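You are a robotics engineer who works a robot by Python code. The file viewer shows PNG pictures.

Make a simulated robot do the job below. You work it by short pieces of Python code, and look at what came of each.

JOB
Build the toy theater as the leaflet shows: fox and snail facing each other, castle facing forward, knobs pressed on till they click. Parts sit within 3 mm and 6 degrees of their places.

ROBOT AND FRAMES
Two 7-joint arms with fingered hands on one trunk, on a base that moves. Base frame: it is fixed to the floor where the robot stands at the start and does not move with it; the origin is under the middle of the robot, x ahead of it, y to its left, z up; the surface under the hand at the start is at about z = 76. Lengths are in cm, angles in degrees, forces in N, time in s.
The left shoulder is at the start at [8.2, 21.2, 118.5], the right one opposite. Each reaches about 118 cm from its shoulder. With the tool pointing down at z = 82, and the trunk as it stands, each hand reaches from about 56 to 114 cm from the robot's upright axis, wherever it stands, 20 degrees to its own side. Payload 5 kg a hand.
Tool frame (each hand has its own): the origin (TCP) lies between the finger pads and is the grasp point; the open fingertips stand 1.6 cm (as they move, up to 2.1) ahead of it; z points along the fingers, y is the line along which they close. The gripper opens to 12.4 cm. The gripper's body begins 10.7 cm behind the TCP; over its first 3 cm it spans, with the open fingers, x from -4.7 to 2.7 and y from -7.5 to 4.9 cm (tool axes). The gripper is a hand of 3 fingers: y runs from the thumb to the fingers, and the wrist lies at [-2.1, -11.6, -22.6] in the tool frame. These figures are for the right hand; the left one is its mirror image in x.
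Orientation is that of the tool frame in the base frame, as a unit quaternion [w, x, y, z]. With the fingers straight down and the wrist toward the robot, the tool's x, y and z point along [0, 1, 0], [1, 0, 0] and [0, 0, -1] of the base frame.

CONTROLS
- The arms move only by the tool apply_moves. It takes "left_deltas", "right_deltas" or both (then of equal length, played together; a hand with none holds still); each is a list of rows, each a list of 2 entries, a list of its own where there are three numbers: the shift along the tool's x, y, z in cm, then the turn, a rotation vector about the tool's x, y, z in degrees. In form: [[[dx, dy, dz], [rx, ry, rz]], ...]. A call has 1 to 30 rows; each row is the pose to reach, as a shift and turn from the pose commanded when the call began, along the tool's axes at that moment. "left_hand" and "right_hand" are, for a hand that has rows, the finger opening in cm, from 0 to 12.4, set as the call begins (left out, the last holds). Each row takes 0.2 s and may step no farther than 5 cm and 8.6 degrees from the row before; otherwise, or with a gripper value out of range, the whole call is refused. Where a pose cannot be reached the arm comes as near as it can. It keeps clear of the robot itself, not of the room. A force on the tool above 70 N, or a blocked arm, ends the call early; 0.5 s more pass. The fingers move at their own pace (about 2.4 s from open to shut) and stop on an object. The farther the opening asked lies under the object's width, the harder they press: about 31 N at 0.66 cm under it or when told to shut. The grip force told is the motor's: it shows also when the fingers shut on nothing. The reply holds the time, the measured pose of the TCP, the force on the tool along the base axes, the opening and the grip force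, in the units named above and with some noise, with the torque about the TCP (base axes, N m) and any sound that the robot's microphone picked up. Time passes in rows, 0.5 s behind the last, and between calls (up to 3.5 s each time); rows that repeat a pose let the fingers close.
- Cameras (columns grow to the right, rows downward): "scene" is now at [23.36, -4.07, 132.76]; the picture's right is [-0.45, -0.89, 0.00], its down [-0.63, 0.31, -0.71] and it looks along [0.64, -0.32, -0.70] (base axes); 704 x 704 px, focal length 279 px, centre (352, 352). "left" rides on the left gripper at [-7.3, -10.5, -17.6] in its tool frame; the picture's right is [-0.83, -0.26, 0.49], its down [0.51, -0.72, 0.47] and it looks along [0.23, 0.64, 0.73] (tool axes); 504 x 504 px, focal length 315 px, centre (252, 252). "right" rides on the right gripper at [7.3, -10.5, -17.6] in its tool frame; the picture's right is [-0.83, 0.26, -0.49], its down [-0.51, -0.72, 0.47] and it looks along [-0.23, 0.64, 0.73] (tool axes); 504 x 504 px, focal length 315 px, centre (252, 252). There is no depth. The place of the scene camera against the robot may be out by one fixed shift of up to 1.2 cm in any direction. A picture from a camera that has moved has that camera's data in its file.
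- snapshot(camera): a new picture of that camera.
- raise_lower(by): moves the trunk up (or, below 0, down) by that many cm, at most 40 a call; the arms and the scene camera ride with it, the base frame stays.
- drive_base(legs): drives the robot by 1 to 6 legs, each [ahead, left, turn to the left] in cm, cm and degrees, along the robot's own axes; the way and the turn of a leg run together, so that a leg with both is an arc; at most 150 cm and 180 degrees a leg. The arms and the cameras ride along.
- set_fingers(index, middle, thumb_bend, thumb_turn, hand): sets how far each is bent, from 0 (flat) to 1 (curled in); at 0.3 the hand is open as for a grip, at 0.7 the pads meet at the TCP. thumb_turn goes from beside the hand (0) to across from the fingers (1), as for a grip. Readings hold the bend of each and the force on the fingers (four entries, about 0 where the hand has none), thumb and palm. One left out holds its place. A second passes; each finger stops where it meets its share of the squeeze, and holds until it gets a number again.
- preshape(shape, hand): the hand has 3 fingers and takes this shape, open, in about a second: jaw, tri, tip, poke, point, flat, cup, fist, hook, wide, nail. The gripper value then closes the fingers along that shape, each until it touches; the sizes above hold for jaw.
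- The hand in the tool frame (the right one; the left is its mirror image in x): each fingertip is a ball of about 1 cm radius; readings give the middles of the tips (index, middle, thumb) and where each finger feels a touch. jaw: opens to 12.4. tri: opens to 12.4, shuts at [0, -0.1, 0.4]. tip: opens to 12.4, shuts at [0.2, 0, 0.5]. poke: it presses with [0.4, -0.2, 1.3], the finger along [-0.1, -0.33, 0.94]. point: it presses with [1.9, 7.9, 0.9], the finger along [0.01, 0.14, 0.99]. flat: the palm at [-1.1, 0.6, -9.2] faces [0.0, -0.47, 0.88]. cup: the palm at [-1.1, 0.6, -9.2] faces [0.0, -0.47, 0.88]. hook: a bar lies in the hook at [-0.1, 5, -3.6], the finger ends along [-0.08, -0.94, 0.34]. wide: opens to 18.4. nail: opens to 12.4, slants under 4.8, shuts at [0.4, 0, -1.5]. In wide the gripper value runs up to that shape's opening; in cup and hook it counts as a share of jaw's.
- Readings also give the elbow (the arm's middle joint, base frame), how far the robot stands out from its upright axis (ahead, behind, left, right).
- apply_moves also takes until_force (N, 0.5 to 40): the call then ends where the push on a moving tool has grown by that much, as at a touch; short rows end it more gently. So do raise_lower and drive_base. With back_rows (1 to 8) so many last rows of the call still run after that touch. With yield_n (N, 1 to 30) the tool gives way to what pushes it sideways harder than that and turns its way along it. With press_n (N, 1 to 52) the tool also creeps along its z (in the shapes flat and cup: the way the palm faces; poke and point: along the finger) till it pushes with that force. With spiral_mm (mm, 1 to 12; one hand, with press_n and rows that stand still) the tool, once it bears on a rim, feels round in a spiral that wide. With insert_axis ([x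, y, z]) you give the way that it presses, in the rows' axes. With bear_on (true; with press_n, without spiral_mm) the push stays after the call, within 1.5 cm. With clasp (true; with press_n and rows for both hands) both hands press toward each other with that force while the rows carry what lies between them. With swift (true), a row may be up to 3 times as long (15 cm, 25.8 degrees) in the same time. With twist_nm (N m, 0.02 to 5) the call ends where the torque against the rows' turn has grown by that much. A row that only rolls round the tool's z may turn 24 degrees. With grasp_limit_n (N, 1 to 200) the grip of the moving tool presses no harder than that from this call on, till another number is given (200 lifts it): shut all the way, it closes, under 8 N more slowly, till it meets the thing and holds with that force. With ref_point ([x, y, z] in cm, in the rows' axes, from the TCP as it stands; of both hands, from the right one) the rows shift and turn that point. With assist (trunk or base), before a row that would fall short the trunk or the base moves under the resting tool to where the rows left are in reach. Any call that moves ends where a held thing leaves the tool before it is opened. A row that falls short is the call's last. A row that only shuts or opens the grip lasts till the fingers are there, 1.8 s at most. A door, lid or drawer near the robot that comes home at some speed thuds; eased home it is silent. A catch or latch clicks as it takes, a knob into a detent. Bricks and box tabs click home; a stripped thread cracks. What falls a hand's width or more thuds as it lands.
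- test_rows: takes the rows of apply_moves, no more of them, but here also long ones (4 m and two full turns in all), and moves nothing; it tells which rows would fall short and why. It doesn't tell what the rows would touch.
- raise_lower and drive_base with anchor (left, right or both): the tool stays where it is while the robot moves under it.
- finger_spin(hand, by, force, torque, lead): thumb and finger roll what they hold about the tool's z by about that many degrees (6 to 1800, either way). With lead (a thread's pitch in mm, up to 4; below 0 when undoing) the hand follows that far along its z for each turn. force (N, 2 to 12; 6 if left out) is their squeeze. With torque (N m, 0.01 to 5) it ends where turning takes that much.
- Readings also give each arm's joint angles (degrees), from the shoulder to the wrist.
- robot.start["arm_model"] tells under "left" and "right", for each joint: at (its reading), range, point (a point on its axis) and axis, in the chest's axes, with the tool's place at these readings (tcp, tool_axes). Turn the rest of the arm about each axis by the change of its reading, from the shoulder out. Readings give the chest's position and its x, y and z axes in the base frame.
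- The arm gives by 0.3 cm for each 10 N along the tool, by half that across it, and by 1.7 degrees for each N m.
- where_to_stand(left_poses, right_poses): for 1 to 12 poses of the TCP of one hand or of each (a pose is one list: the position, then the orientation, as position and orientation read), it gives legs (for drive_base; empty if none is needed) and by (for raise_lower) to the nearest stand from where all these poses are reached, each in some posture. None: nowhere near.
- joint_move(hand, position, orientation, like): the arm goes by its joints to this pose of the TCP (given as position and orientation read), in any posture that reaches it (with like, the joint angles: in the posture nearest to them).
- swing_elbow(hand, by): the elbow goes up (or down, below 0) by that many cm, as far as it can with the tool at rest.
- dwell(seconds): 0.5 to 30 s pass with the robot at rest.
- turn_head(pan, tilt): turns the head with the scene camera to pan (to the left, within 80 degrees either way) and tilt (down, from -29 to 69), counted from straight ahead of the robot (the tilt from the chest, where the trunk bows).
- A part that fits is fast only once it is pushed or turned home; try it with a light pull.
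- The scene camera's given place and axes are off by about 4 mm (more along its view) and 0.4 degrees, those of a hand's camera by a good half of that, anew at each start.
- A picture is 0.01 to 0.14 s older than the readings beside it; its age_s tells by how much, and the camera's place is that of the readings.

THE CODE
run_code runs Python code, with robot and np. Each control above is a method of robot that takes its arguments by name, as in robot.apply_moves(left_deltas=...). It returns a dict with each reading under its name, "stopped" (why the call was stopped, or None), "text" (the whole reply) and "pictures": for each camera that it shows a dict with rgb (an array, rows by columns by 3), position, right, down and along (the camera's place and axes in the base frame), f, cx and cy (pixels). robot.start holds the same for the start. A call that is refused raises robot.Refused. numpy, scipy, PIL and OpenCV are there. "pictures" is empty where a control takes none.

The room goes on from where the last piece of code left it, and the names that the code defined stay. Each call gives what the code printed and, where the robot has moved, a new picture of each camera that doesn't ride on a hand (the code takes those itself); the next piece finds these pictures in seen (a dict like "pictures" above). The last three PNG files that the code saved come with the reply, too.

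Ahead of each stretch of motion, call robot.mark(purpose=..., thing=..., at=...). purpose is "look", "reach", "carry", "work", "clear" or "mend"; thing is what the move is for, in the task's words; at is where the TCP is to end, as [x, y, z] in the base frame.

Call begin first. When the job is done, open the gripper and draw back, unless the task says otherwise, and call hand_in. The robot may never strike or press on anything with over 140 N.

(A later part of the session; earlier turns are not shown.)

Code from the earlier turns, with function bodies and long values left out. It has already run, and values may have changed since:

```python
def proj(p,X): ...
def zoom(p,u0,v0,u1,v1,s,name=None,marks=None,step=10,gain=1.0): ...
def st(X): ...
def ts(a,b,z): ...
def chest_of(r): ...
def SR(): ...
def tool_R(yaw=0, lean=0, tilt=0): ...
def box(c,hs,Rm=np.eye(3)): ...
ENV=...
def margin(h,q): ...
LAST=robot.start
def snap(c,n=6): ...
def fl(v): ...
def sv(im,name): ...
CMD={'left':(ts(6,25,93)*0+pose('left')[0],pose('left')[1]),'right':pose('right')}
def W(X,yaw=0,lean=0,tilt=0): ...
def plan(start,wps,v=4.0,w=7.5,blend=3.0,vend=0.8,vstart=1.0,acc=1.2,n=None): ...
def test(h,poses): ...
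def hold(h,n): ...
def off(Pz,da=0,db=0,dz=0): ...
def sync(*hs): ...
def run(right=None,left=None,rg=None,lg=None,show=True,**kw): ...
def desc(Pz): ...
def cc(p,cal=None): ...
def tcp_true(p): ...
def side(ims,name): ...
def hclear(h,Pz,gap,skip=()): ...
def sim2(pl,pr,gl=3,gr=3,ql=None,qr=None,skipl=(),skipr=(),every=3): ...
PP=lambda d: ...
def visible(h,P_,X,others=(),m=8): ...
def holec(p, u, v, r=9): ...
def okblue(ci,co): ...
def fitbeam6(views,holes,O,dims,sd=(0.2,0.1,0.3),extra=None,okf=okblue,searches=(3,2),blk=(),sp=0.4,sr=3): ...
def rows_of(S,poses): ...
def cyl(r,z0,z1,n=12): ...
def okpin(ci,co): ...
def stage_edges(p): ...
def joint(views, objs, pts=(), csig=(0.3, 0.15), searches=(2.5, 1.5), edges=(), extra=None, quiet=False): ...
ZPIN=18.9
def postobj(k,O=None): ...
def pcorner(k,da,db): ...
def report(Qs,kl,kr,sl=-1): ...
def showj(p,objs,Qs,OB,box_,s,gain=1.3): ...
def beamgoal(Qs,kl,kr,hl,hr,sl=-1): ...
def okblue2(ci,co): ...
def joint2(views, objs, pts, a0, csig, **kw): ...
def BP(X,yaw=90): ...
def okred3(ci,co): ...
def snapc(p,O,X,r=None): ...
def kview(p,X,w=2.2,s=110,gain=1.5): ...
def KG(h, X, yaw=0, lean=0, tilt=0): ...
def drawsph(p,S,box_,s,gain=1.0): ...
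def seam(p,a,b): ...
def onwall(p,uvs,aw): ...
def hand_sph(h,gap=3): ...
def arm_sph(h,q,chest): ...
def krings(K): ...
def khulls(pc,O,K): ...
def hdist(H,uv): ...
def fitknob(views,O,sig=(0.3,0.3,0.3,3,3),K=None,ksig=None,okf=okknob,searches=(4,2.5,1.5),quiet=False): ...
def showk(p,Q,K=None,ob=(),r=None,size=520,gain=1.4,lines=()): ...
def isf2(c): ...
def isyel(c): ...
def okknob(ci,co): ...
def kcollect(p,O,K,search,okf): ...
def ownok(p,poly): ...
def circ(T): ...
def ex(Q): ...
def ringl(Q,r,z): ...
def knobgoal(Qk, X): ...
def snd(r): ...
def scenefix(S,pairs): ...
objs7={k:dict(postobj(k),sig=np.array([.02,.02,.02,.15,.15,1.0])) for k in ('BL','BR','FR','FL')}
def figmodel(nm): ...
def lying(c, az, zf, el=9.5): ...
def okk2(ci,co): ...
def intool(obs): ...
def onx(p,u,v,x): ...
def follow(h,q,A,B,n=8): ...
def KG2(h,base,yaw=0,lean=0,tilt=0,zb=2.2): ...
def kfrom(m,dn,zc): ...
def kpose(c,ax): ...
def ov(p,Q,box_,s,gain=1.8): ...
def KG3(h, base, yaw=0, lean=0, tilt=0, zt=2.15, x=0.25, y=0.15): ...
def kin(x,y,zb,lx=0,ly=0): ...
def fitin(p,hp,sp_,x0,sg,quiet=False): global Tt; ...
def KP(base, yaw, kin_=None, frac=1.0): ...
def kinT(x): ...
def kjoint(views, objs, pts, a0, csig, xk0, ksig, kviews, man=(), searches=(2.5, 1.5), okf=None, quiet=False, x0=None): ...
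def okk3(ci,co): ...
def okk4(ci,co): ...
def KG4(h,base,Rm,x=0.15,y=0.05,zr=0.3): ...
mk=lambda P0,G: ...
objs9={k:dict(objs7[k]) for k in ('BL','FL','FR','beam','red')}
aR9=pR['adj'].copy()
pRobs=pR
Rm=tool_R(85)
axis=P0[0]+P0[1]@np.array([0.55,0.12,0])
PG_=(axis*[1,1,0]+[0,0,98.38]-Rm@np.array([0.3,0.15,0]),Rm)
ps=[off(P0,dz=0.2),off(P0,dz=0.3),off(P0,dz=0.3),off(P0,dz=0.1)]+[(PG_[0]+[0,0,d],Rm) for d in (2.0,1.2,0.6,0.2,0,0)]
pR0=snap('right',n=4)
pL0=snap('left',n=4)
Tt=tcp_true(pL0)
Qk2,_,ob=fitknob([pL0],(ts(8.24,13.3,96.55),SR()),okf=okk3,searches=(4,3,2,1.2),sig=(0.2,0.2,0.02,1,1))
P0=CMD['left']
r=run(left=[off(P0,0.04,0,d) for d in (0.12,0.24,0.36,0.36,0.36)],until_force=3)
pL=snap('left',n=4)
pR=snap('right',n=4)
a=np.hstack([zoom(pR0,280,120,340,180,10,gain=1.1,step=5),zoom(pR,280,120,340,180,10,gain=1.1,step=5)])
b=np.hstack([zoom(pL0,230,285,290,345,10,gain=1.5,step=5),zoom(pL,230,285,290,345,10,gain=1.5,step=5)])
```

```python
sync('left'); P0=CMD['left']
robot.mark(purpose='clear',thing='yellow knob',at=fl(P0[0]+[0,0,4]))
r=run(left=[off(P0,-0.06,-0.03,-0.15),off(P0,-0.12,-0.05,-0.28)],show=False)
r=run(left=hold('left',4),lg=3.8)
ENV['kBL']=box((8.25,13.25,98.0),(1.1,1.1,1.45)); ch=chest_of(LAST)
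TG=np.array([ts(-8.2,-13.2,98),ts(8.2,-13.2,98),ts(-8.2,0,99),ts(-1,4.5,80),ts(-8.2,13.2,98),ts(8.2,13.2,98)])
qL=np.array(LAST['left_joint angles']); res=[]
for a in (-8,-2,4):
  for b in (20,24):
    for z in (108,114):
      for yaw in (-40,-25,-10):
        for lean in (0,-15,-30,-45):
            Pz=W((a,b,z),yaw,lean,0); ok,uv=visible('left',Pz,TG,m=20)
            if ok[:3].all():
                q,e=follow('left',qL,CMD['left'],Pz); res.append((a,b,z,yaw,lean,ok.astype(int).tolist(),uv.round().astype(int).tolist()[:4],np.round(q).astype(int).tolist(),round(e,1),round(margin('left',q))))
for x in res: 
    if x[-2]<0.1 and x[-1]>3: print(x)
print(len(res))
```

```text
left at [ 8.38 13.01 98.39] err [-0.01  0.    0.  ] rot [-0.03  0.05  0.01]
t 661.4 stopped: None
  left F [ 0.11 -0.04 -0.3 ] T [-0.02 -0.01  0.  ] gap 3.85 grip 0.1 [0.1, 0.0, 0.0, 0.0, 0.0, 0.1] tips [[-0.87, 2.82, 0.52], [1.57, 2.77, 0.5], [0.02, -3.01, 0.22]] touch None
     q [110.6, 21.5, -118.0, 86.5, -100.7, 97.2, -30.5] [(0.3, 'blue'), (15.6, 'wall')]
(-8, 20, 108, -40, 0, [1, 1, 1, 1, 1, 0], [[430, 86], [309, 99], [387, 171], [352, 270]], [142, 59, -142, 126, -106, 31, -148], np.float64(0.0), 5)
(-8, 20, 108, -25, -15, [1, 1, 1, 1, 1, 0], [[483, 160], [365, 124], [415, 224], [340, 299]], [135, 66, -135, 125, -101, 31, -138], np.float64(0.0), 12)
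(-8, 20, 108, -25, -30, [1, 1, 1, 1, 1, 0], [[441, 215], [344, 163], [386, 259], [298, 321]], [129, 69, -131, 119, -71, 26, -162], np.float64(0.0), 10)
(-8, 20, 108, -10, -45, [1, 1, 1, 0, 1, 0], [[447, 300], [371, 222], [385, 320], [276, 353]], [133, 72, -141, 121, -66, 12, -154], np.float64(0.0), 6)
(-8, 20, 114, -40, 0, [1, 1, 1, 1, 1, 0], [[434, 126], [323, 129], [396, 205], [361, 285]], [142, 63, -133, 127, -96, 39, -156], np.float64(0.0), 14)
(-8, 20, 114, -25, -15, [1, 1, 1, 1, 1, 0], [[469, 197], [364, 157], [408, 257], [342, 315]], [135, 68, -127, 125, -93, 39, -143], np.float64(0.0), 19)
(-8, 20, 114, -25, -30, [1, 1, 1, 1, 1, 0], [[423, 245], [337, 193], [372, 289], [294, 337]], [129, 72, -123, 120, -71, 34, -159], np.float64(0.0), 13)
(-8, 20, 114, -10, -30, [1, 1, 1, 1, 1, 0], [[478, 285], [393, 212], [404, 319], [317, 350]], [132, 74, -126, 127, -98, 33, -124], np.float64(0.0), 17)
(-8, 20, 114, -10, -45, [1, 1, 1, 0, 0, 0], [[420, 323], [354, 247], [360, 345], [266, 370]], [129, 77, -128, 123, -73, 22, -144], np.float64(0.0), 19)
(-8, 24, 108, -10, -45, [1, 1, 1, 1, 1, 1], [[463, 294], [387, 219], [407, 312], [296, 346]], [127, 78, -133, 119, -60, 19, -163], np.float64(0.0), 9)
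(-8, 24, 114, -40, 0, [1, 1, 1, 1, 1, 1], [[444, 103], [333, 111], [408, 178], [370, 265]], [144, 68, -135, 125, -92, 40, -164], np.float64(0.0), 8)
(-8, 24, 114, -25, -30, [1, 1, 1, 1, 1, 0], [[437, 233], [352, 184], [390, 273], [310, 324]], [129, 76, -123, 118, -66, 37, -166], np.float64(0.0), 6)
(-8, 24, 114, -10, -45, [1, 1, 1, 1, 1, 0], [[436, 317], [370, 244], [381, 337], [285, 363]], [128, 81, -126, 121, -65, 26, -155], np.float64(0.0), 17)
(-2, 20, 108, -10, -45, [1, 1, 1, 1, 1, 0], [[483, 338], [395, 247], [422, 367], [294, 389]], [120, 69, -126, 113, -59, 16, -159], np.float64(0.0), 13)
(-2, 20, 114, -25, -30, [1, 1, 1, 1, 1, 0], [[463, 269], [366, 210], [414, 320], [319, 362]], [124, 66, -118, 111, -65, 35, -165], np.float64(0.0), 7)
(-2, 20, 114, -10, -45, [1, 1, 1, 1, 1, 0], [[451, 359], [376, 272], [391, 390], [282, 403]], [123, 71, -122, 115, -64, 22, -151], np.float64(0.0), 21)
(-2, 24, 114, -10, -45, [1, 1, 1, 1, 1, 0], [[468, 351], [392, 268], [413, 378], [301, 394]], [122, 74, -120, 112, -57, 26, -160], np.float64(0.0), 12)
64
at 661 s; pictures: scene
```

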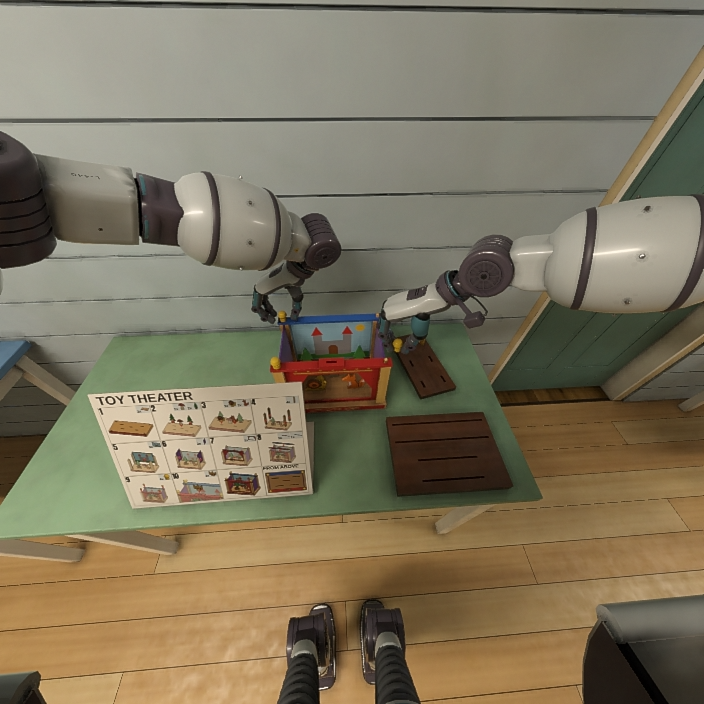

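```python
hpr=[(245.5,308),(247,303),(250,299),(255,296.3),(260,295.2),(265,295.1),(270,296.8),(275,300.5)]; spr=[(243,308.7),(240,311.3),(238,314.5),(237,318.5),(237.7,322)]
pRobs['adj']=aR9
xkr=fitin(pRobs,hpr,spr,np.array([-0.1,0.13,1.2,0,0]),np.array([0.06,0.06,0.15,5,5])); KINr=kinT(xkr)
sync(); pR=snap('right',n=2); pR['adj']=aR9; CMD['right']=tcp_true(pR)
G=KP(ts(-8.25,-13.25,98.5),65,KINr,frac=0.6); P0=CMD['right']
pr=plan(P0,[off(G,0,-0.2,1.5),G],v=1.2,vstart=0.5,vend=0.3,acc=0.5,blend=1.0)
PL=W((-7,21,110),-27,-17,0); P0=CMD['left']
pl=plan(P0,[off(P0,dz=4.5),(ts(5,16,106),tool_R(60,-3)),PL],v=3.6,w=7.5,vstart=0.7,acc=0.9,vend=0.6,blend=[1.5,4])
sim2(pl,pr,gl=3.8,gr=1,skipl=('table','kBL','pBL','blue'),skipr=('table',),every=3); print([hclear('left',p,3.8) for p in pl[:7]]); test('left',pl)
```

```text
x,y,zb,lx,ly [-0.11  0.11  1.26 -0.43  0.3 ] sd [0.03 0.05 0.08 0.96 1.68] res [-0.3 -0.6 -0.3  0.9  1.1 -0.2 -0.9 -0.2 -0.1 -0.4 -0.3  0.5  0.1 -0.2 -0.3  0.4 -0.1  0.1]
0 L [  8.  13. 100.] [ 111.   22. -118.   87. -100.   98.  -31.] (2.4, 'sky') R [ -8. -15. 102.] [ 117.   58. -121.  119.   93.  -33.  -10.] (2.8, 'pFR') hh 13.9
3 L [  7.  14. 104.] [ 117.   27. -118.   97. -105.   95.  -37.] (7.4, 'wL') R [ -8. -13. 100.] [ 116.   56. -122.  119.   88.  -31.   -4.] (1.1, 'pFR') hh 17.1
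6 L [  4.  17. 106.] [ 121.   37. -120.  112. -116.   85.  -50.] (9.5, 'wL') R [ -8. -13. 100.] [ 116.   55. -122.  119.   87.  -30.   -4.] (0.6, 'pFR') hh 20.0
9 L [  1.  18. 107.] [ 124.   48. -122.  120. -123.   71.  -67.] (8.4, 'kFL') R [ -8. -13. 100.] [ 116.   55. -122.  119.   87.  -30.   -4.] (0.6, 'pFR') hh 22.5
12 L [ -2.  19. 108.] [ 127.   58. -124.  124. -123.   54.  -90.] (8.6, 'kFL') R [ -8. -13. 100.] [ 116.   55. -122.  119.   87.  -30.   -4.] (0.6, 'pFR') hh 25.3
15 L [ -5.  20. 109.] [ 130.   65. -127.  124. -109.   39. -121.] (9.8, 'leaflet') R [ -8. -13. 100.] [ 116.   55. -122.  119.   87.  -30.   -4.] (0.6, 'pFR') hh 25.8
18 L [ -7.  21. 110.] [ 131.   68. -128.  122.  -93.   35. -146.] (9.0, 'leaflet') R [ -8. -13. 100.] [ 116.   55. -122.  119.   87.  -30.   -4.] (0.6, 'pFR') hh 25.8
19 L [ -7.  21. 110.] [ 131.   68. -127.  122.  -90.   35. -150.] (8.9, 'leaflet') R [ -8. -13. 100.] [ 116.   55. -122.  119.   87.  -30.   -4.] (0.6, 'pFR') hh 25.8
rows 20 min hh 13.9 L (2.4, 'sky') R (0.6, 'pFR') err 0.01
[(0.5, 'kBL'), (1.1, 'kBL'), (2.7, 'kBL'), (3.4, 'kBL'), (4.7, 'kBL'), (6.0, 'kBL'), (6.5, 'kBL')]
test: every row is in reach
at 661 s; pictures: scene
```

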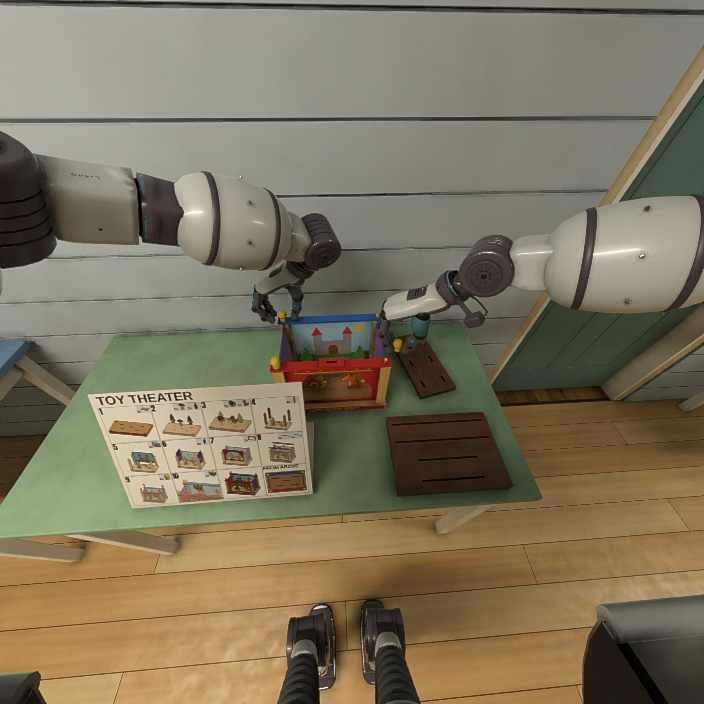

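```python
robot.mark(purpose='carry',thing='yellow knob',at=fl(G[0]-[0,0,1.6]))
r=run(right=pr,left=pl)
pR=snap('right'); pL=snap('left'); print(circ(LAST['right_touch']))
c=proj(cc(pL),ts(-8.25,-13.25,99)); print(c); u,v=int(c[0]),int(c[1]); u=min(u,474)
side([zoom(pL,u-30,v-30,u+30,v+30,13,gain=1.5,step=5),zoom(pR,212,278,294,358,10,gain=1.2,step=5)],'j.png')
side([pL['rgb'],pR['rgb']],'l.png')
```

```text
right at [ -8.35 -13.1   99.86] err [0.05 0.2  0.1 ] rot [-0.18 -0.11 -0.39]
left at [ -7.2   20.92 109.8 ] err [-0.2  -0.08 -0.2 ] rot [-0.1  -0.15 -0.03]
t 665.7 stopped: None
  right F [0.26 0.18 0.3 ] T [ 0.02 -0.02 -0.03] gap 0.91 grip 3.3 [2.3, 1.3, 0.0, 0.1, 3.0, 0.1] tips [[0.93, 1.5, 0.44], [-1.64, 1.23, 0.54], [-0.03, -1.55, 0.3]] touch [[0.37, 0.89, 0.34], [-0.92, 0.71, 0.25], [-0.12, -0.82, 0.18]]
     q [115.6, 55.0, -122.5, 119.3, 86.2, -30.0, -2.2] [(0.8, 'pFR'), (22.9, 'pFR')]
  left F [ 0.63 -0.02 -0.2 ] T [-0.01 -0.01 -0.01] gap 3.85 grip 0.0 [0.0, 0.0, 0.0, 0.1, 0.0, 0.0] tips [[-0.87, 2.82, 0.52], [1.57, 2.77, 0.5], [0.02, -3.01, 0.22]] touch None
     q [125.0, 69.7, -121.4, 121.9, -91.6, 36.6, -149.9] [(8.8, 'leaflet'), (24.1, 'leaflet')]
(array([-0.18,  0.12]), np.float64(0.9444699972084059))
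[474.59 168.15]
at 666 s; pictures: scene, j.png, l.png
```

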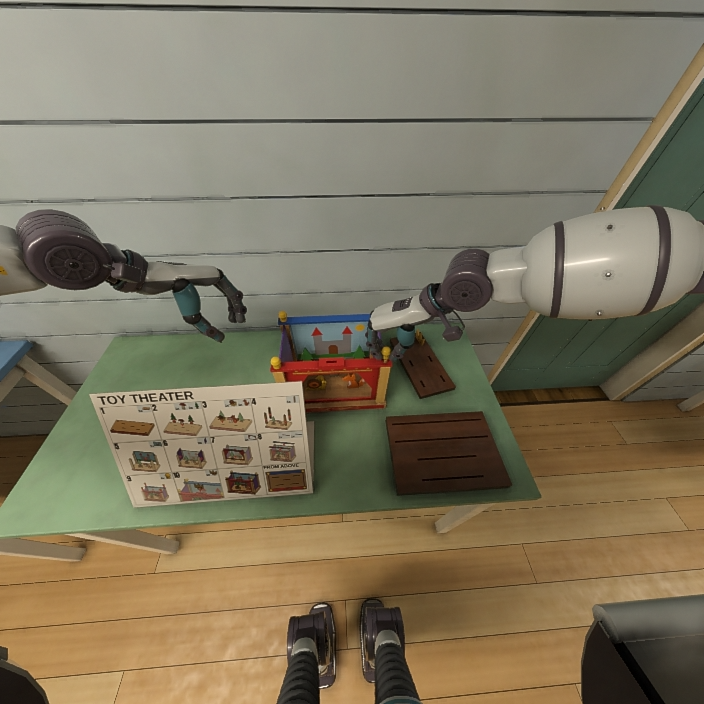

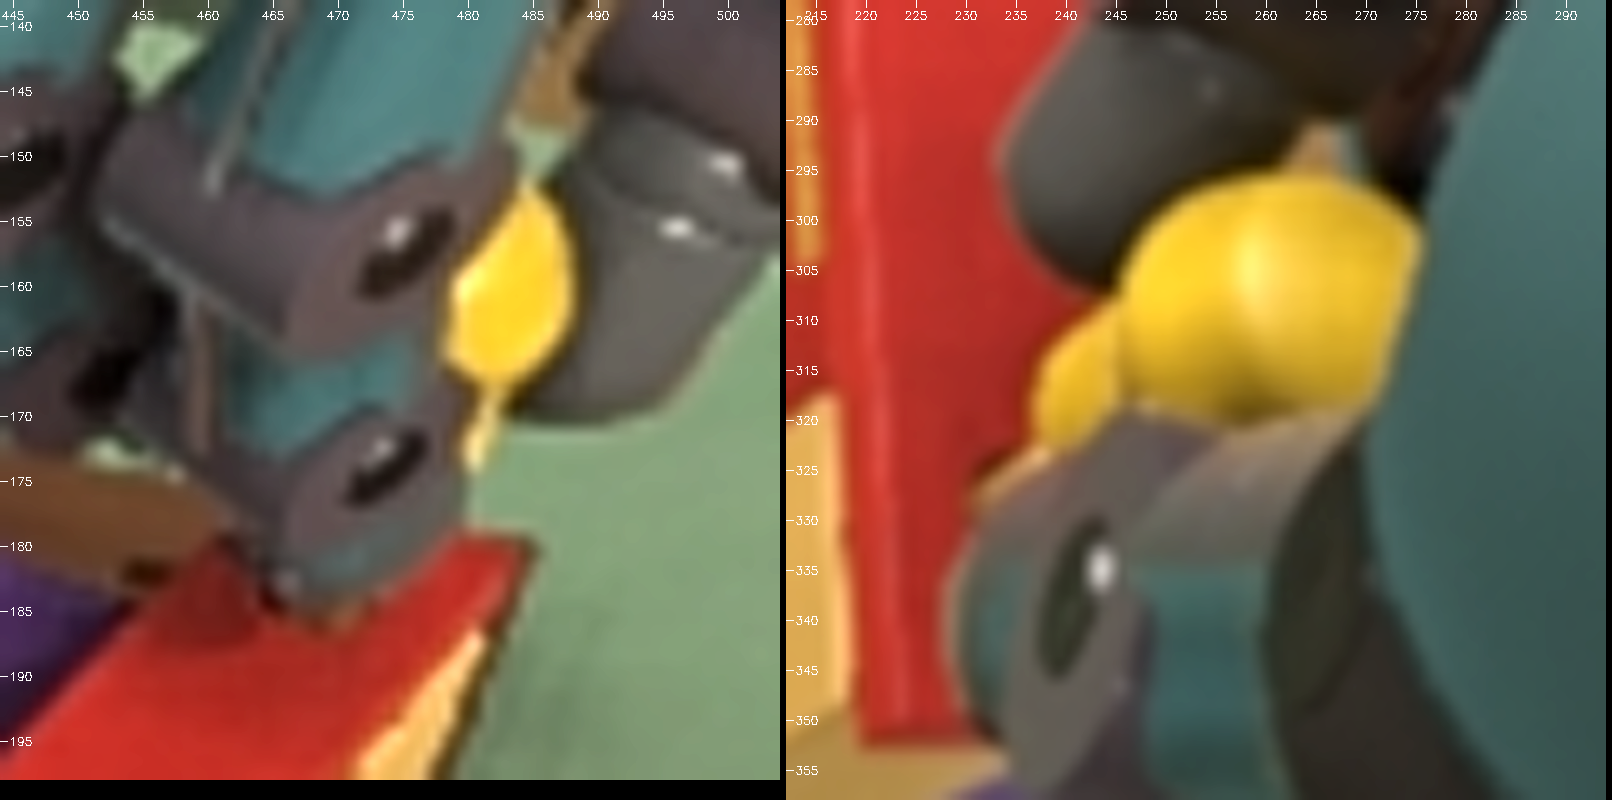

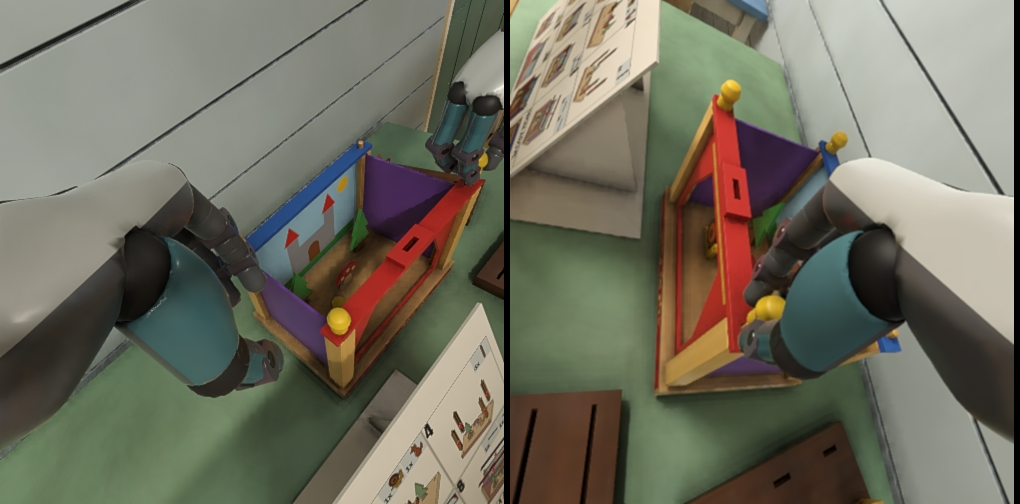

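```python
objs10={k:dict(objs9.get(k,objs7[k])) for k in ('BR','FL','FR','beam','red')}
objs10['BR']['sig']=objs9['FR']['sig']
hl=[(485.5,152.7),(487.3,156),(488,160),(487.3,164),(484.5,167)]; sl=[(482.5,171),(481.5,174.5)]
hpr2=[(u-0.3,v) for u,v in hpr]; spr2=[(u-0.3,v) for u,v in spr]
pts10=[(pRobs,'FR',(0,0,ZPIN-0.05),np.array([221.1,306.6]),0.3)]
Q10,OB,Qk,KO,xkr2,TRt=kjoint([pR,pL,pRobs],objs10,pts10,[aR9,np.zeros(6),aR9],[(0.12,0.1),(0.3,0.2),(0.1,0.1)],xkr,[0.05,0.05,0.1,2,3],[],man=[(pR,1,hpr2),(pR,0,spr2),(pL,1,hl),(pL,0,sl)],searches=(4,2.5,1.5))
for k in ('BR','FR'): print(k,'pin',st(Q10[k][0]+Q10[k][1]@[0,0,ZPIN]))
print(desc(Q10['beam']),desc(Q10['red']))
side([showk(pL,Qk,ob=KO,size=700),showk(pR,Qk,ob=KO,size=700)],'z.png')
side([showj(pL,objs10,Q10,OB,np.array((230,120,504,410)),3),showj(pR,objs10,Q10,OB,np.array((130,80,400,400)),3)],'j.png')
```

```text
edges [('r', 'BR', 8), ('r', 'FL', 32), ('r', 'FR', 20), ('r', 'beam', 17), ('r', 'red', 141), ('l', 'BR', 3), ('l', 'FL', 13), ('l', 'FR', 16), ('l', 'beam', 31), ('l', 'red', 111), ('r', 'FL', 29), ('r', 'FR', 32), ('r', 'beam', 25), ('r', 'red', 95)] knob [('r', 0, 5), ('r', 1, 8), ('l', 0, 2), ('l', 1, 5)]
pts [[0.2, 0.1]]
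right adj [-0.03 -0.13 -0.1 ] [0.11 0.03 0.12]
left adj [0.09 0.06 0.03] [ 0.01 -0.   -0.04]
right adj [-0.01 -0.18 -0.04] [0.07 0.03 0.08]
in hand [-0.13  0.15  1.37 -1.14  2.47] sd [0.02 0.03 0.05 0.94 1.47] 
knob base [ -8.24 -13.13  98.4 ] lean [1.7 1.8] TCP [ -8.4  -13.18  99.76]
BR pin [  8.17 -13.18  97.58]
FR pin [ -8.28 -13.28  97.57]
(array([ 8.3 , -0.02, 95.68]), array([ 0.01,  0.01, 90.12])) (array([-8.12,  0.05, 95.68]), array([ 0.01,  0.01, 89.91]))
at 666 s; pictures: z.png, j.png
```

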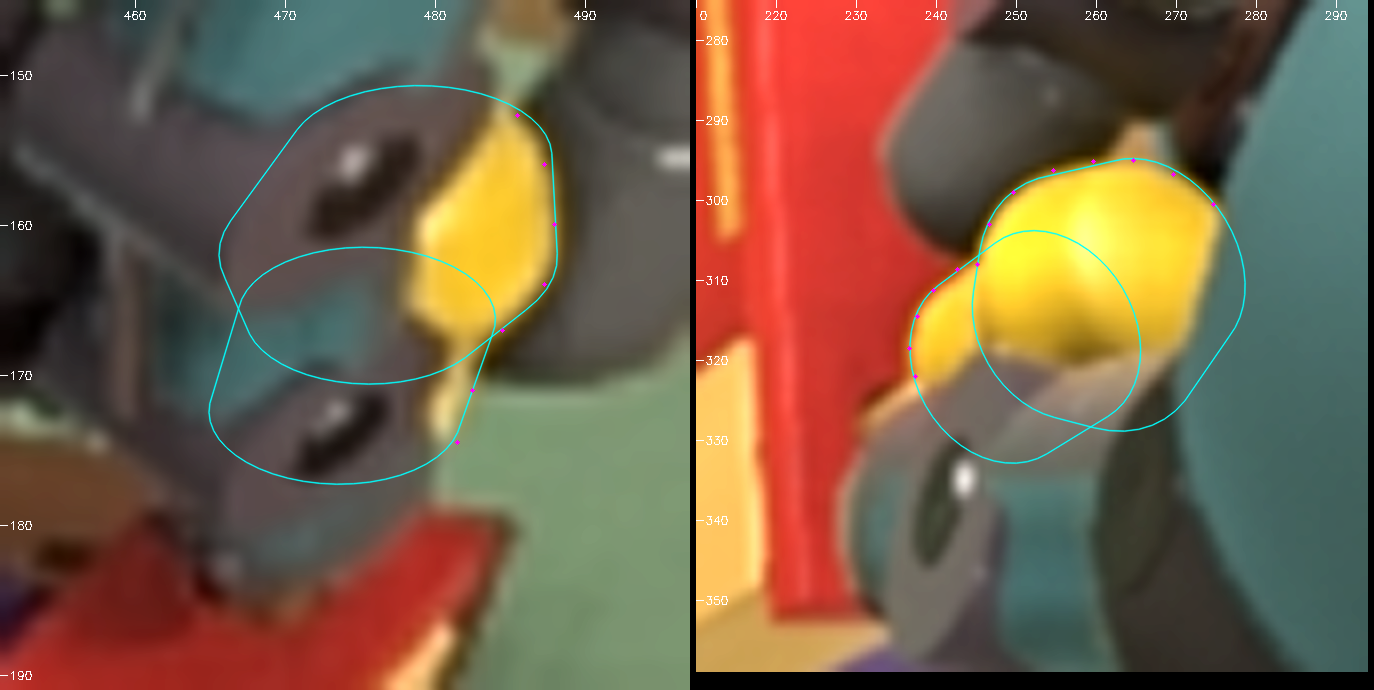

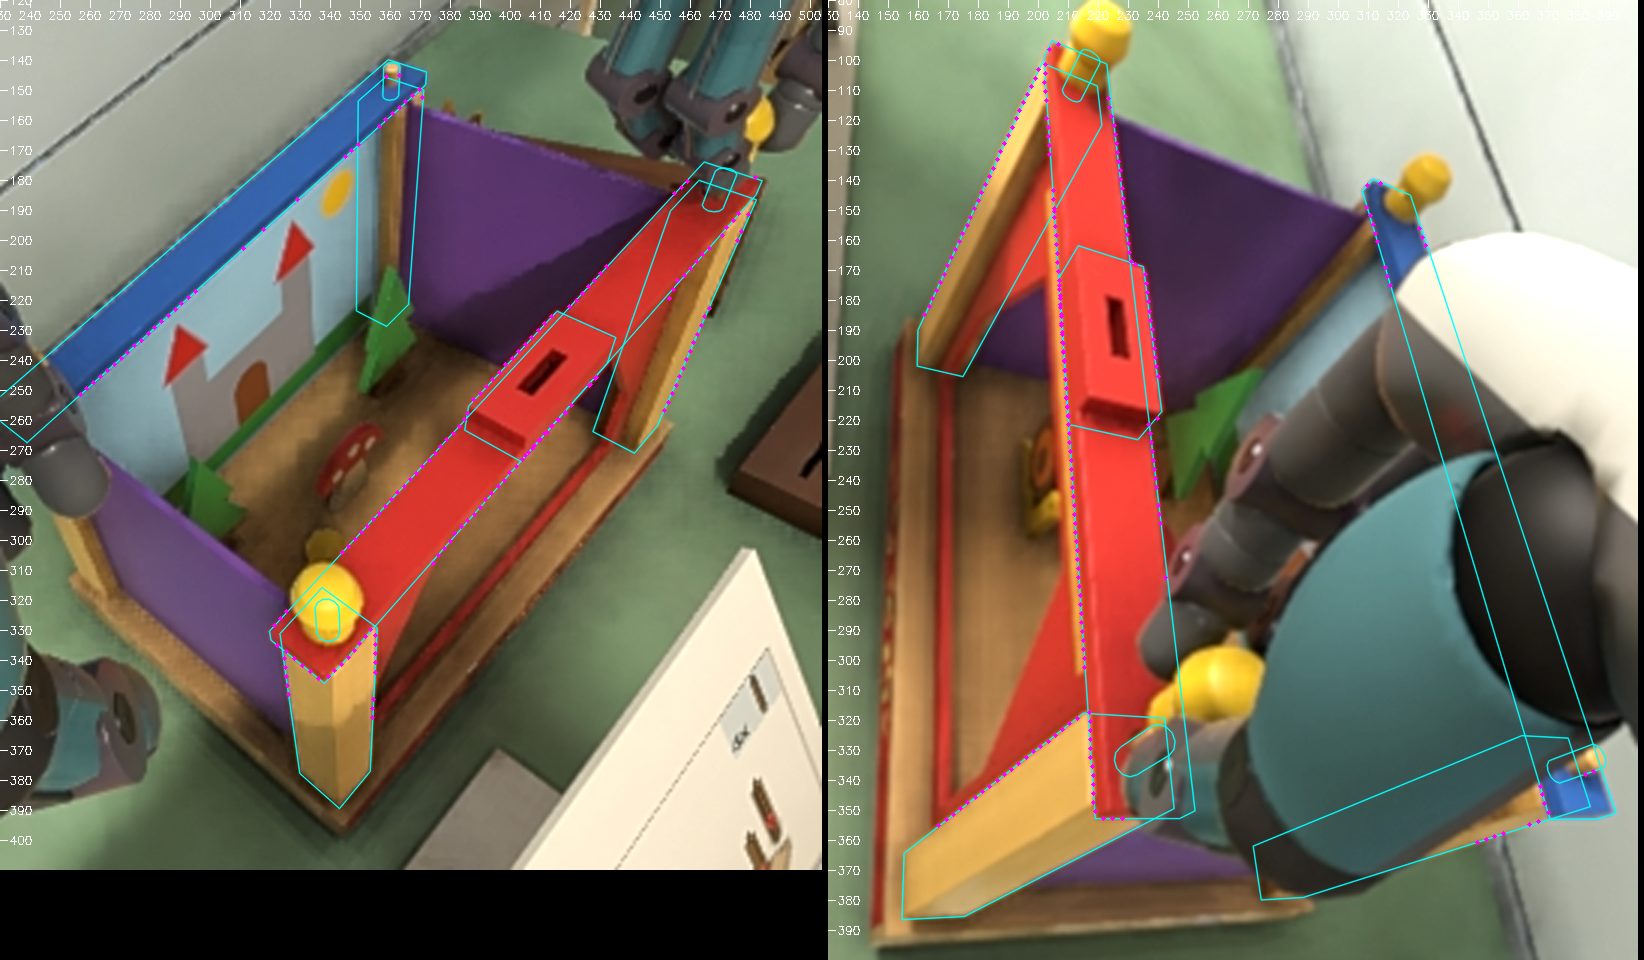

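```python
aR10=pR['adj'].copy(); aL10=pL['adj'].copy(); pLobs=pL
sync('right'); P0=CMD['right']
ps=[off(P0,-0.06,-0.15,-d) for d in (0.2,0.45,0.65,0.8,0.95,1.1,1.25,1.4,1.55,1.7,1.85,1.95)]
robot.mark(purpose='work',thing='yellow knob',at=fl(ps[-3][0]))
r=run(right=ps,until_force=2.0)
print('moved',st(CMD['right'][0])-st(P0[0]))
pR=snap('right'); pL=snap('left')
side([zoom(pL,440,145,500,205,13,gain=1.5,step=5),zoom(pR,212,278,294,358,10,gain=1.2,step=5)],'j.png')
```

```text
right at [ -8.31 -13.19  98.37] err [0.09 0.06 0.47] rot [-0.05  0.09  0.06]
t 668.6 stopped: stopped in row 12 (right hand): the force on the tool changed by as much as was asked; the commanded pose now lies on the row's line, as far along as the tool got
  * stopped in row 12 (right hand) the force on the tool changed by as much as was asked; the commanded pose now lies on the row's line, as far along as the tool got
  right F [-0.03  0.82  0.3 ] T [0.   0.   0.02] gap 0.91 grip 3.8 [2.7, 1.3, 0.1, 0.0, 3.2, 0.0] tips [[0.88, 1.42, 0.47], [-1.64, 1.23, 0.54], [-0.03, -1.65, 0.33]] touch [[0.53, 0.93, 0.48], [-0.88, 0.69, 0.3], [-0.19, -0.91, 0.25]]
     q [113.9, 54.8, -122.6, 118.6, 84.7, -29.1, -1.9] [(-0.8, 'pFR'), (21.5, 'pFR')]
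moved [ 0.03 -0.09 -1.48]
at 669 s; pictures: scene, j.png
```

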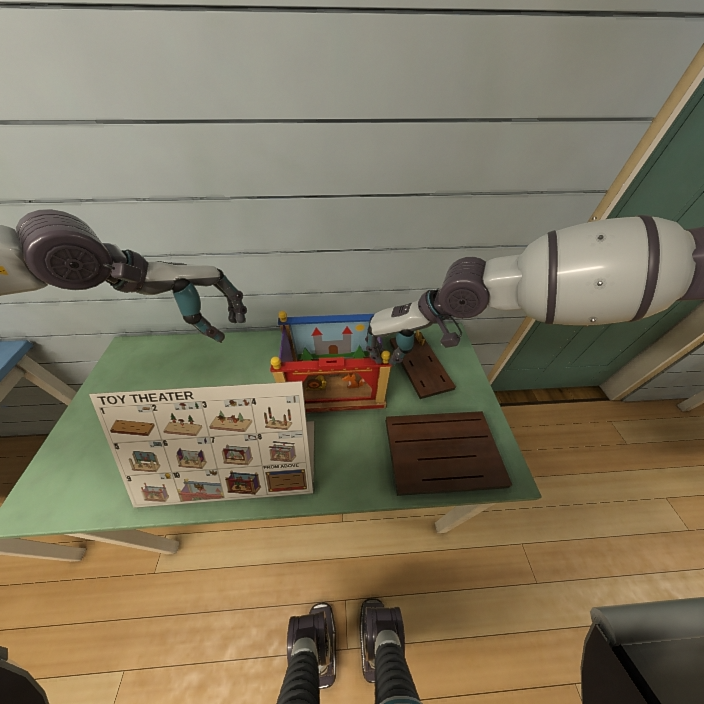

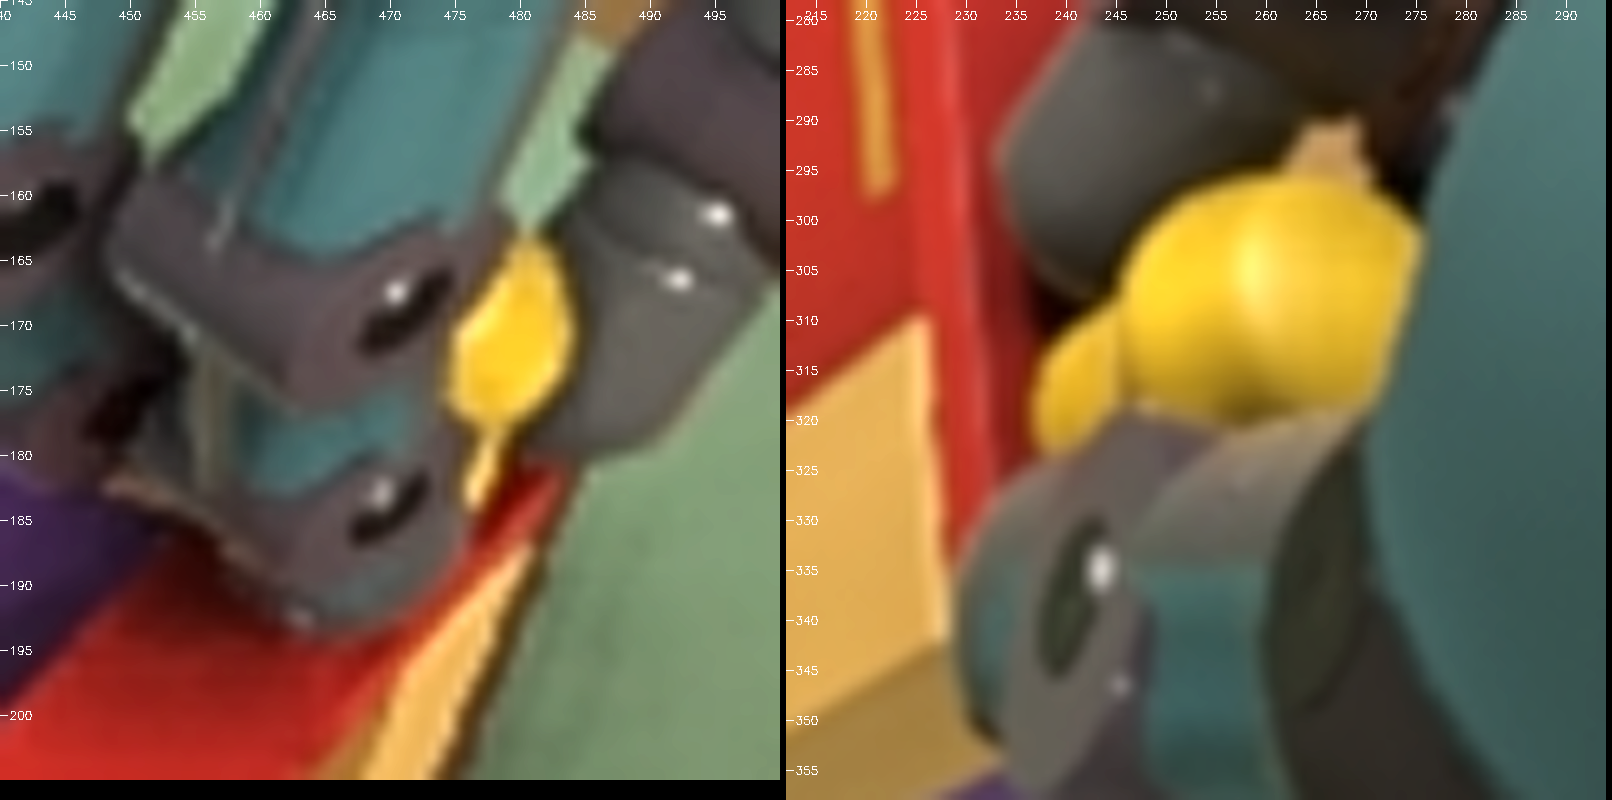

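```python
sync('right'); P0=CMD['right']
r=run(right=hold('right',3)+[off(P0,dz=0.08),off(P0,dz=0.15),off(P0,dz=0.15)],rg=2.8)
pR=snap('right',n=4); pL=snap('left',n=4)
Qx,OB=joint2([pR,pL],objs10,[],[aR10,aL10],csig=(0.08,0.06),quiet=True)
Qk,_,ob=fitknob([pR,pL],(ts(-8.26,-13.25,96.72),SR()),okf=okk3,searches=(3,2,1.2),sig=(0.15,0.15,0.15,3,3))
Tt=tcp_true(pR); print('TCP',st(Tt[0]),'ridge in tool',(Qk[0]+[0,0,1.7]-Tt[0])@Tt[1])
side([showk(pR,Qk,ob=ob,size=700,gain=1.1),showk(pL,Qk,ob=ob,size=700)],'z.png')
```

```text
right at [ -8.41 -13.18  98.32] err [-0.09  0.01 -0.2 ] rot [-0.18 -0.1  -0.02]
t 671.2 stopped: None
  right F [ 0.28 -0.23  0.4 ] T [0.   0.02 0.01] gap 2.84 grip 0.1 [0.1, 0.0, 0.0, 0.0, 0.1, 0.0] tips [[0.87, 2.47, 0.57], [-1.49, 2.29, 0.52], [0.03, -2.4, 0.33]] touch None
     q [113.9, 54.8, -122.6, 118.8, 84.5, -29.2, -1.7] [(-0.0, 'pFR'), (21.5, 'pFR')]
knob n [[21, 27], [6, 13]] rms 0.49 base [ -8.19 -13.16  96.76] ridge [ -8.22 -13.13  98.46] lean(a,b) [-1.1  1. ] sd [0.01 0.01 0.02 0.68 0.7 ] 
TCP [ -8.42 -13.16  98.23] ridge in tool [-0.2   0.1  -0.23]
at 671 s; pictures: scene, z.png
```

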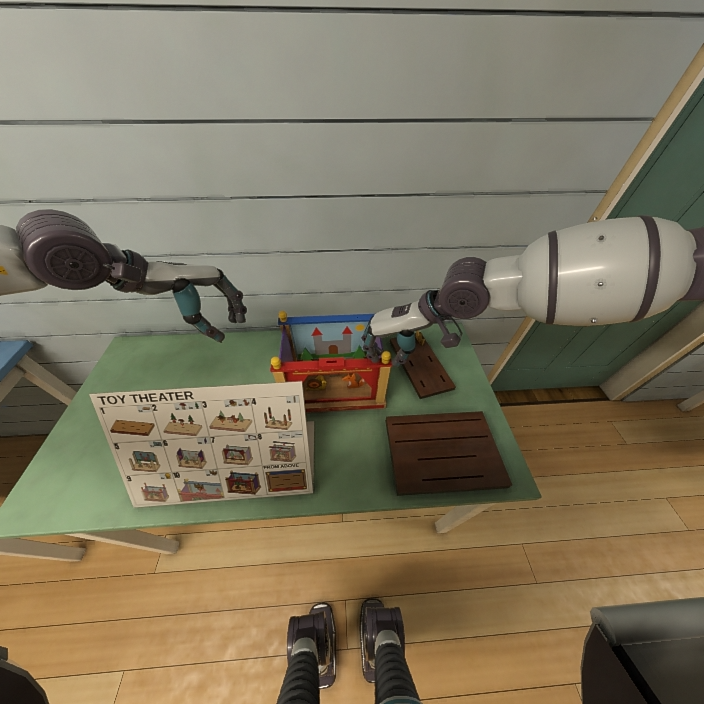

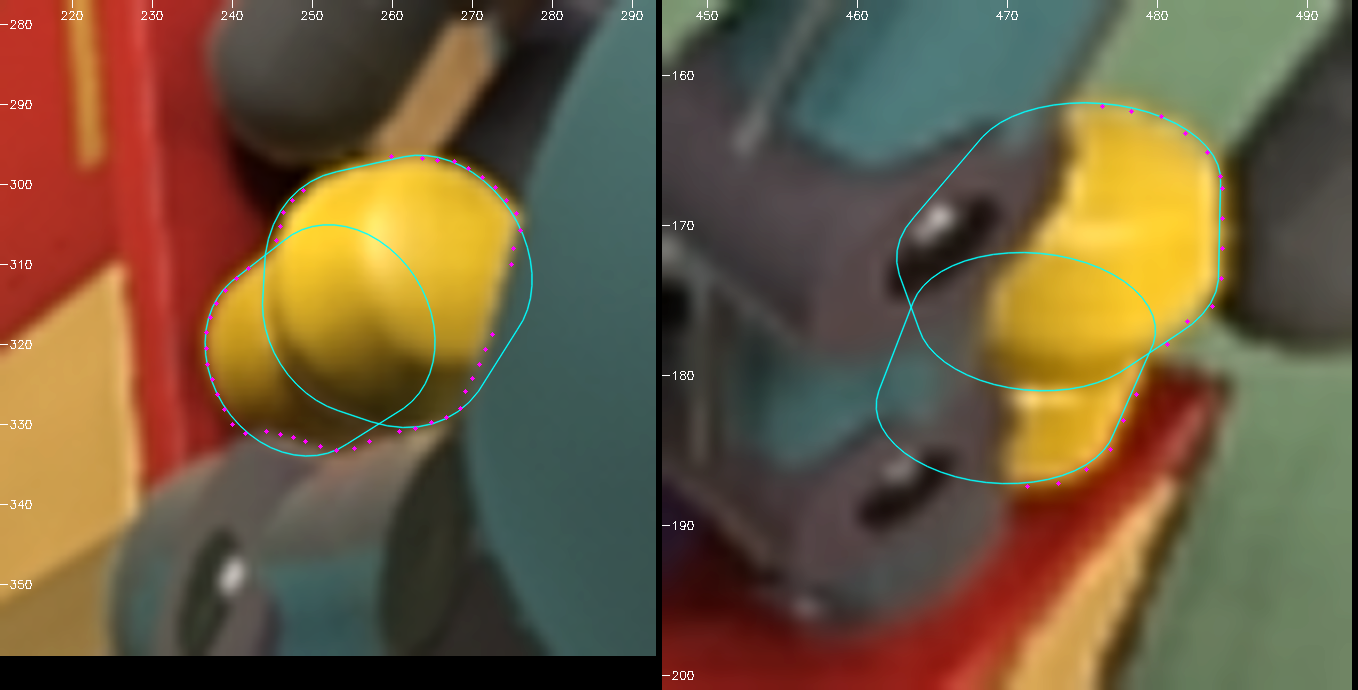

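```python
CMD['right']=Tt; Rm=tool_R(65); axis=ts(-8.21,-13.17,96.72)
PN1=(axis+[0,0,4.5]-Rm@np.array([-0.52,0.2,0]),Rm)
up=[off(Tt,dz=d) for d in (0.4,1.2,2.1)]+[PN1]
robot.mark(purpose='work',thing='yellow knob',at=fl(PN1[0]-[0,0,0.9]))
r=run(right=up,until_force=2.5,show=False); print(r['stopped'],st(CMD['right'][0]),st(PN1[0]))
if not r['stopped']:
    r=run(right=hold('right',3),rg=0,grasp_limit_n=25)
pR=snap('right',n=4); pL=snap('left',n=4)
Qx,OB=joint2([pR,pL],objs10,[],[aR10,aL10],csig=(0.12,0.06),quiet=True)
Qk2,_,ob=fitknob([pR,pL],Qk,okf=okk3,searches=(3,2,1.2),sig=(0.15,0.15,0.05,2,2))
Tt=tcp_true(pR); print('TCP',st(Tt[0]),'top in tool',(Qk2[0]+[0,0,2.87]-Tt[0])@Tt[1])
side([showk(pR,Qk2,ob=ob,size=700,gain=1.1),showk(pL,Qk2,ob=ob,size=700)],'z.png')
```

```text
None [ -8.84 -13.29 101.48] [ -8.77 -13.13 101.22]
right at [ -8.82 -13.3  101.47] err [ 0.01 -0.01 -0.02] rot [ 0.    0.03 -0.01]
t 674.6 stopped: None
  right F [-0.03 -0.14 -0.16] T [ 0.   -0.01  0.  ] gap 0.01 grip 24.8 [0.1, 0.1, 0.0, 0.0, 0.0, 0.0] tips [[0.79, 0.5, 0.52], [-1.49, 0.21, 0.32], [-0.1, -0.66, 0.32]] touch None
     q [116.0, 56.1, -120.8, 120.0, 88.7, -32.2, -4.1] [(2.3, 'pFR'), (24.5, 'pFR')]
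knob n [[19, 5], [14, 14]] rms 0.3 base [ -8.18 -13.27  96.66] ridge [ -8.15 -13.23  98.35] lean(a,b) [1.3 1.4] sd [0.02 0.02 0.02 1.1  0.79] 
TCP [ -8.83 -13.36 101.4 ] top in tool [-0.55  0.35  1.87]
at 675 s; pictures: scene, z.png
```

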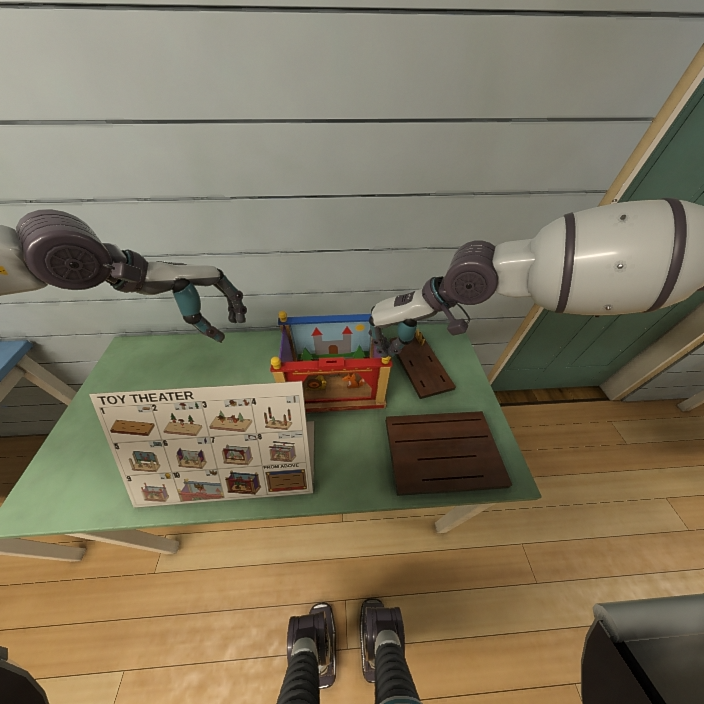

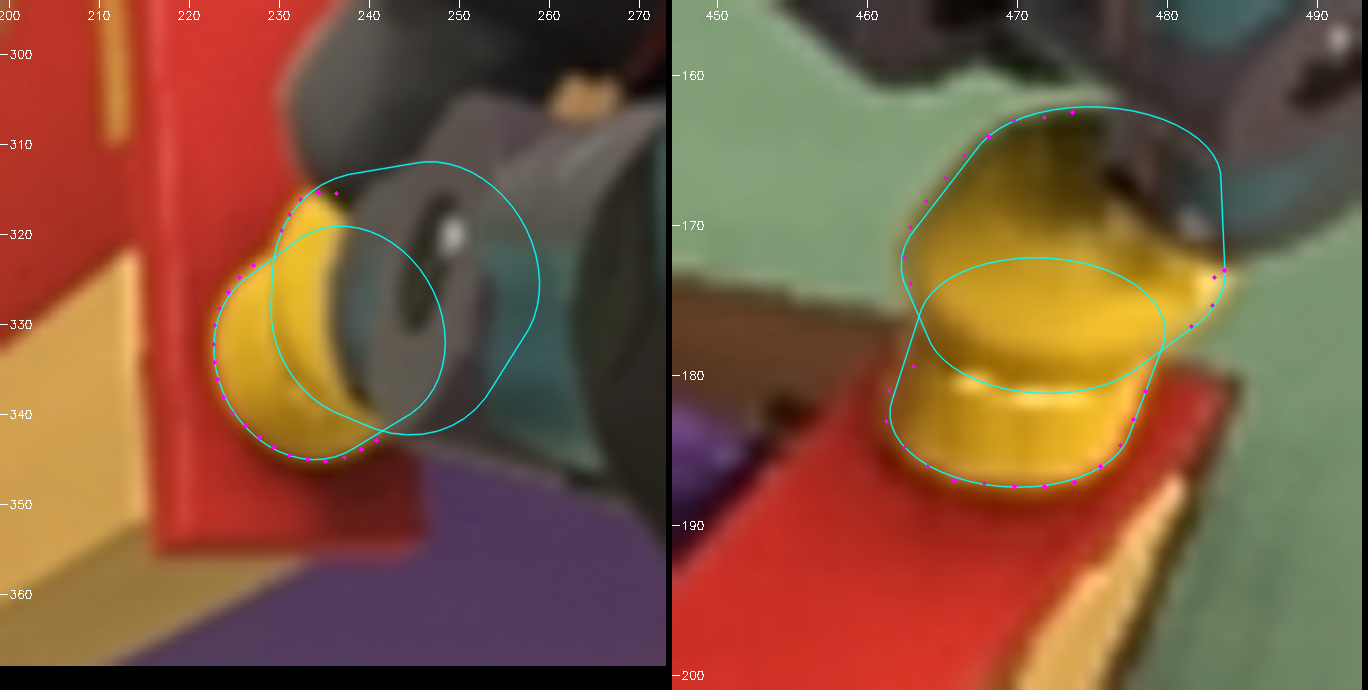

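```python
sync('right'); P0=CMD['right']
ps=[off(P0,0.03,0.0,-d) for d in [0.3,0.55]+list(np.arange(0.7,2.5,0.15))]
r=run(right=ps,until_force=18)
print('moved',st(CMD['right'][0])-st(P0[0]))
pR=snap('right',n=4); pL=snap('left',n=4)
Qx,OB=joint2([pR,pL],objs10,[],[aR10,aL10],csig=(0.12,0.06),quiet=True)
Qk2,_,ob=fitknob([pR,pL],Qk2,okf=okk3,searches=(3,2,1.2),sig=(0.15,0.15,0.15,2,2))
Tt=tcp_true(pR); print('TCP',st(Tt[0]),'top in tool',(Qk2[0]+[0,0,2.87]-Tt[0])@Tt[1])
side([showk(pR,Qk2,ob=ob,size=700,gain=1.1),showk(pL,Qk2,ob=ob,size=700)],'z.png')
```

```text
right at [ -8.66 -13.15 100.77] err [0.13 0.15 1.65] rot [0.31 0.01 0.04]
t 676.8 stopped: stopped in row 9 (right hand): the force on the tool changed by as much as was asked; the commanded pose now lies on the row's line, as far along as the tool got
  * heard snap
  * stopped in row 9 (right hand) the force on the tool changed by as much as was asked; the commanded pose now lies on the row's line, as far along as the tool got
  right F [-1.25 -0.37  0.8 ] T [-0.   -0.03  0.01] gap 0.01 grip 24.3 [0.0, 0.0, 0.0, 0.0, 0.0, 0.1] tips [[1.08, 0.38, 0.52], [-1.47, 0.1, 0.27], [-0.13, -0.6, 0.21]] touch None
     q [115.8, 55.9, -121.0, 119.7, 88.9, -31.5, -4.4] [(1.8, 'pFR'), (23.9, 'pFR')]
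moved [ 0.16  0.15 -0.7 ]
knob n [[19, 2], [14, 22]] rms 0.36 base [ -8.22 -13.17  96.52] ridge [ -8.16 -13.15  98.22] lean(a,b) [1.7 0.4] sd [0.02 0.02 0.02 0.9  0.78] 
TCP [ -8.71 -13.23 100.87] top in tool [-0.43  0.26  1.48]
at 677 s; pictures: scene, z.png
```

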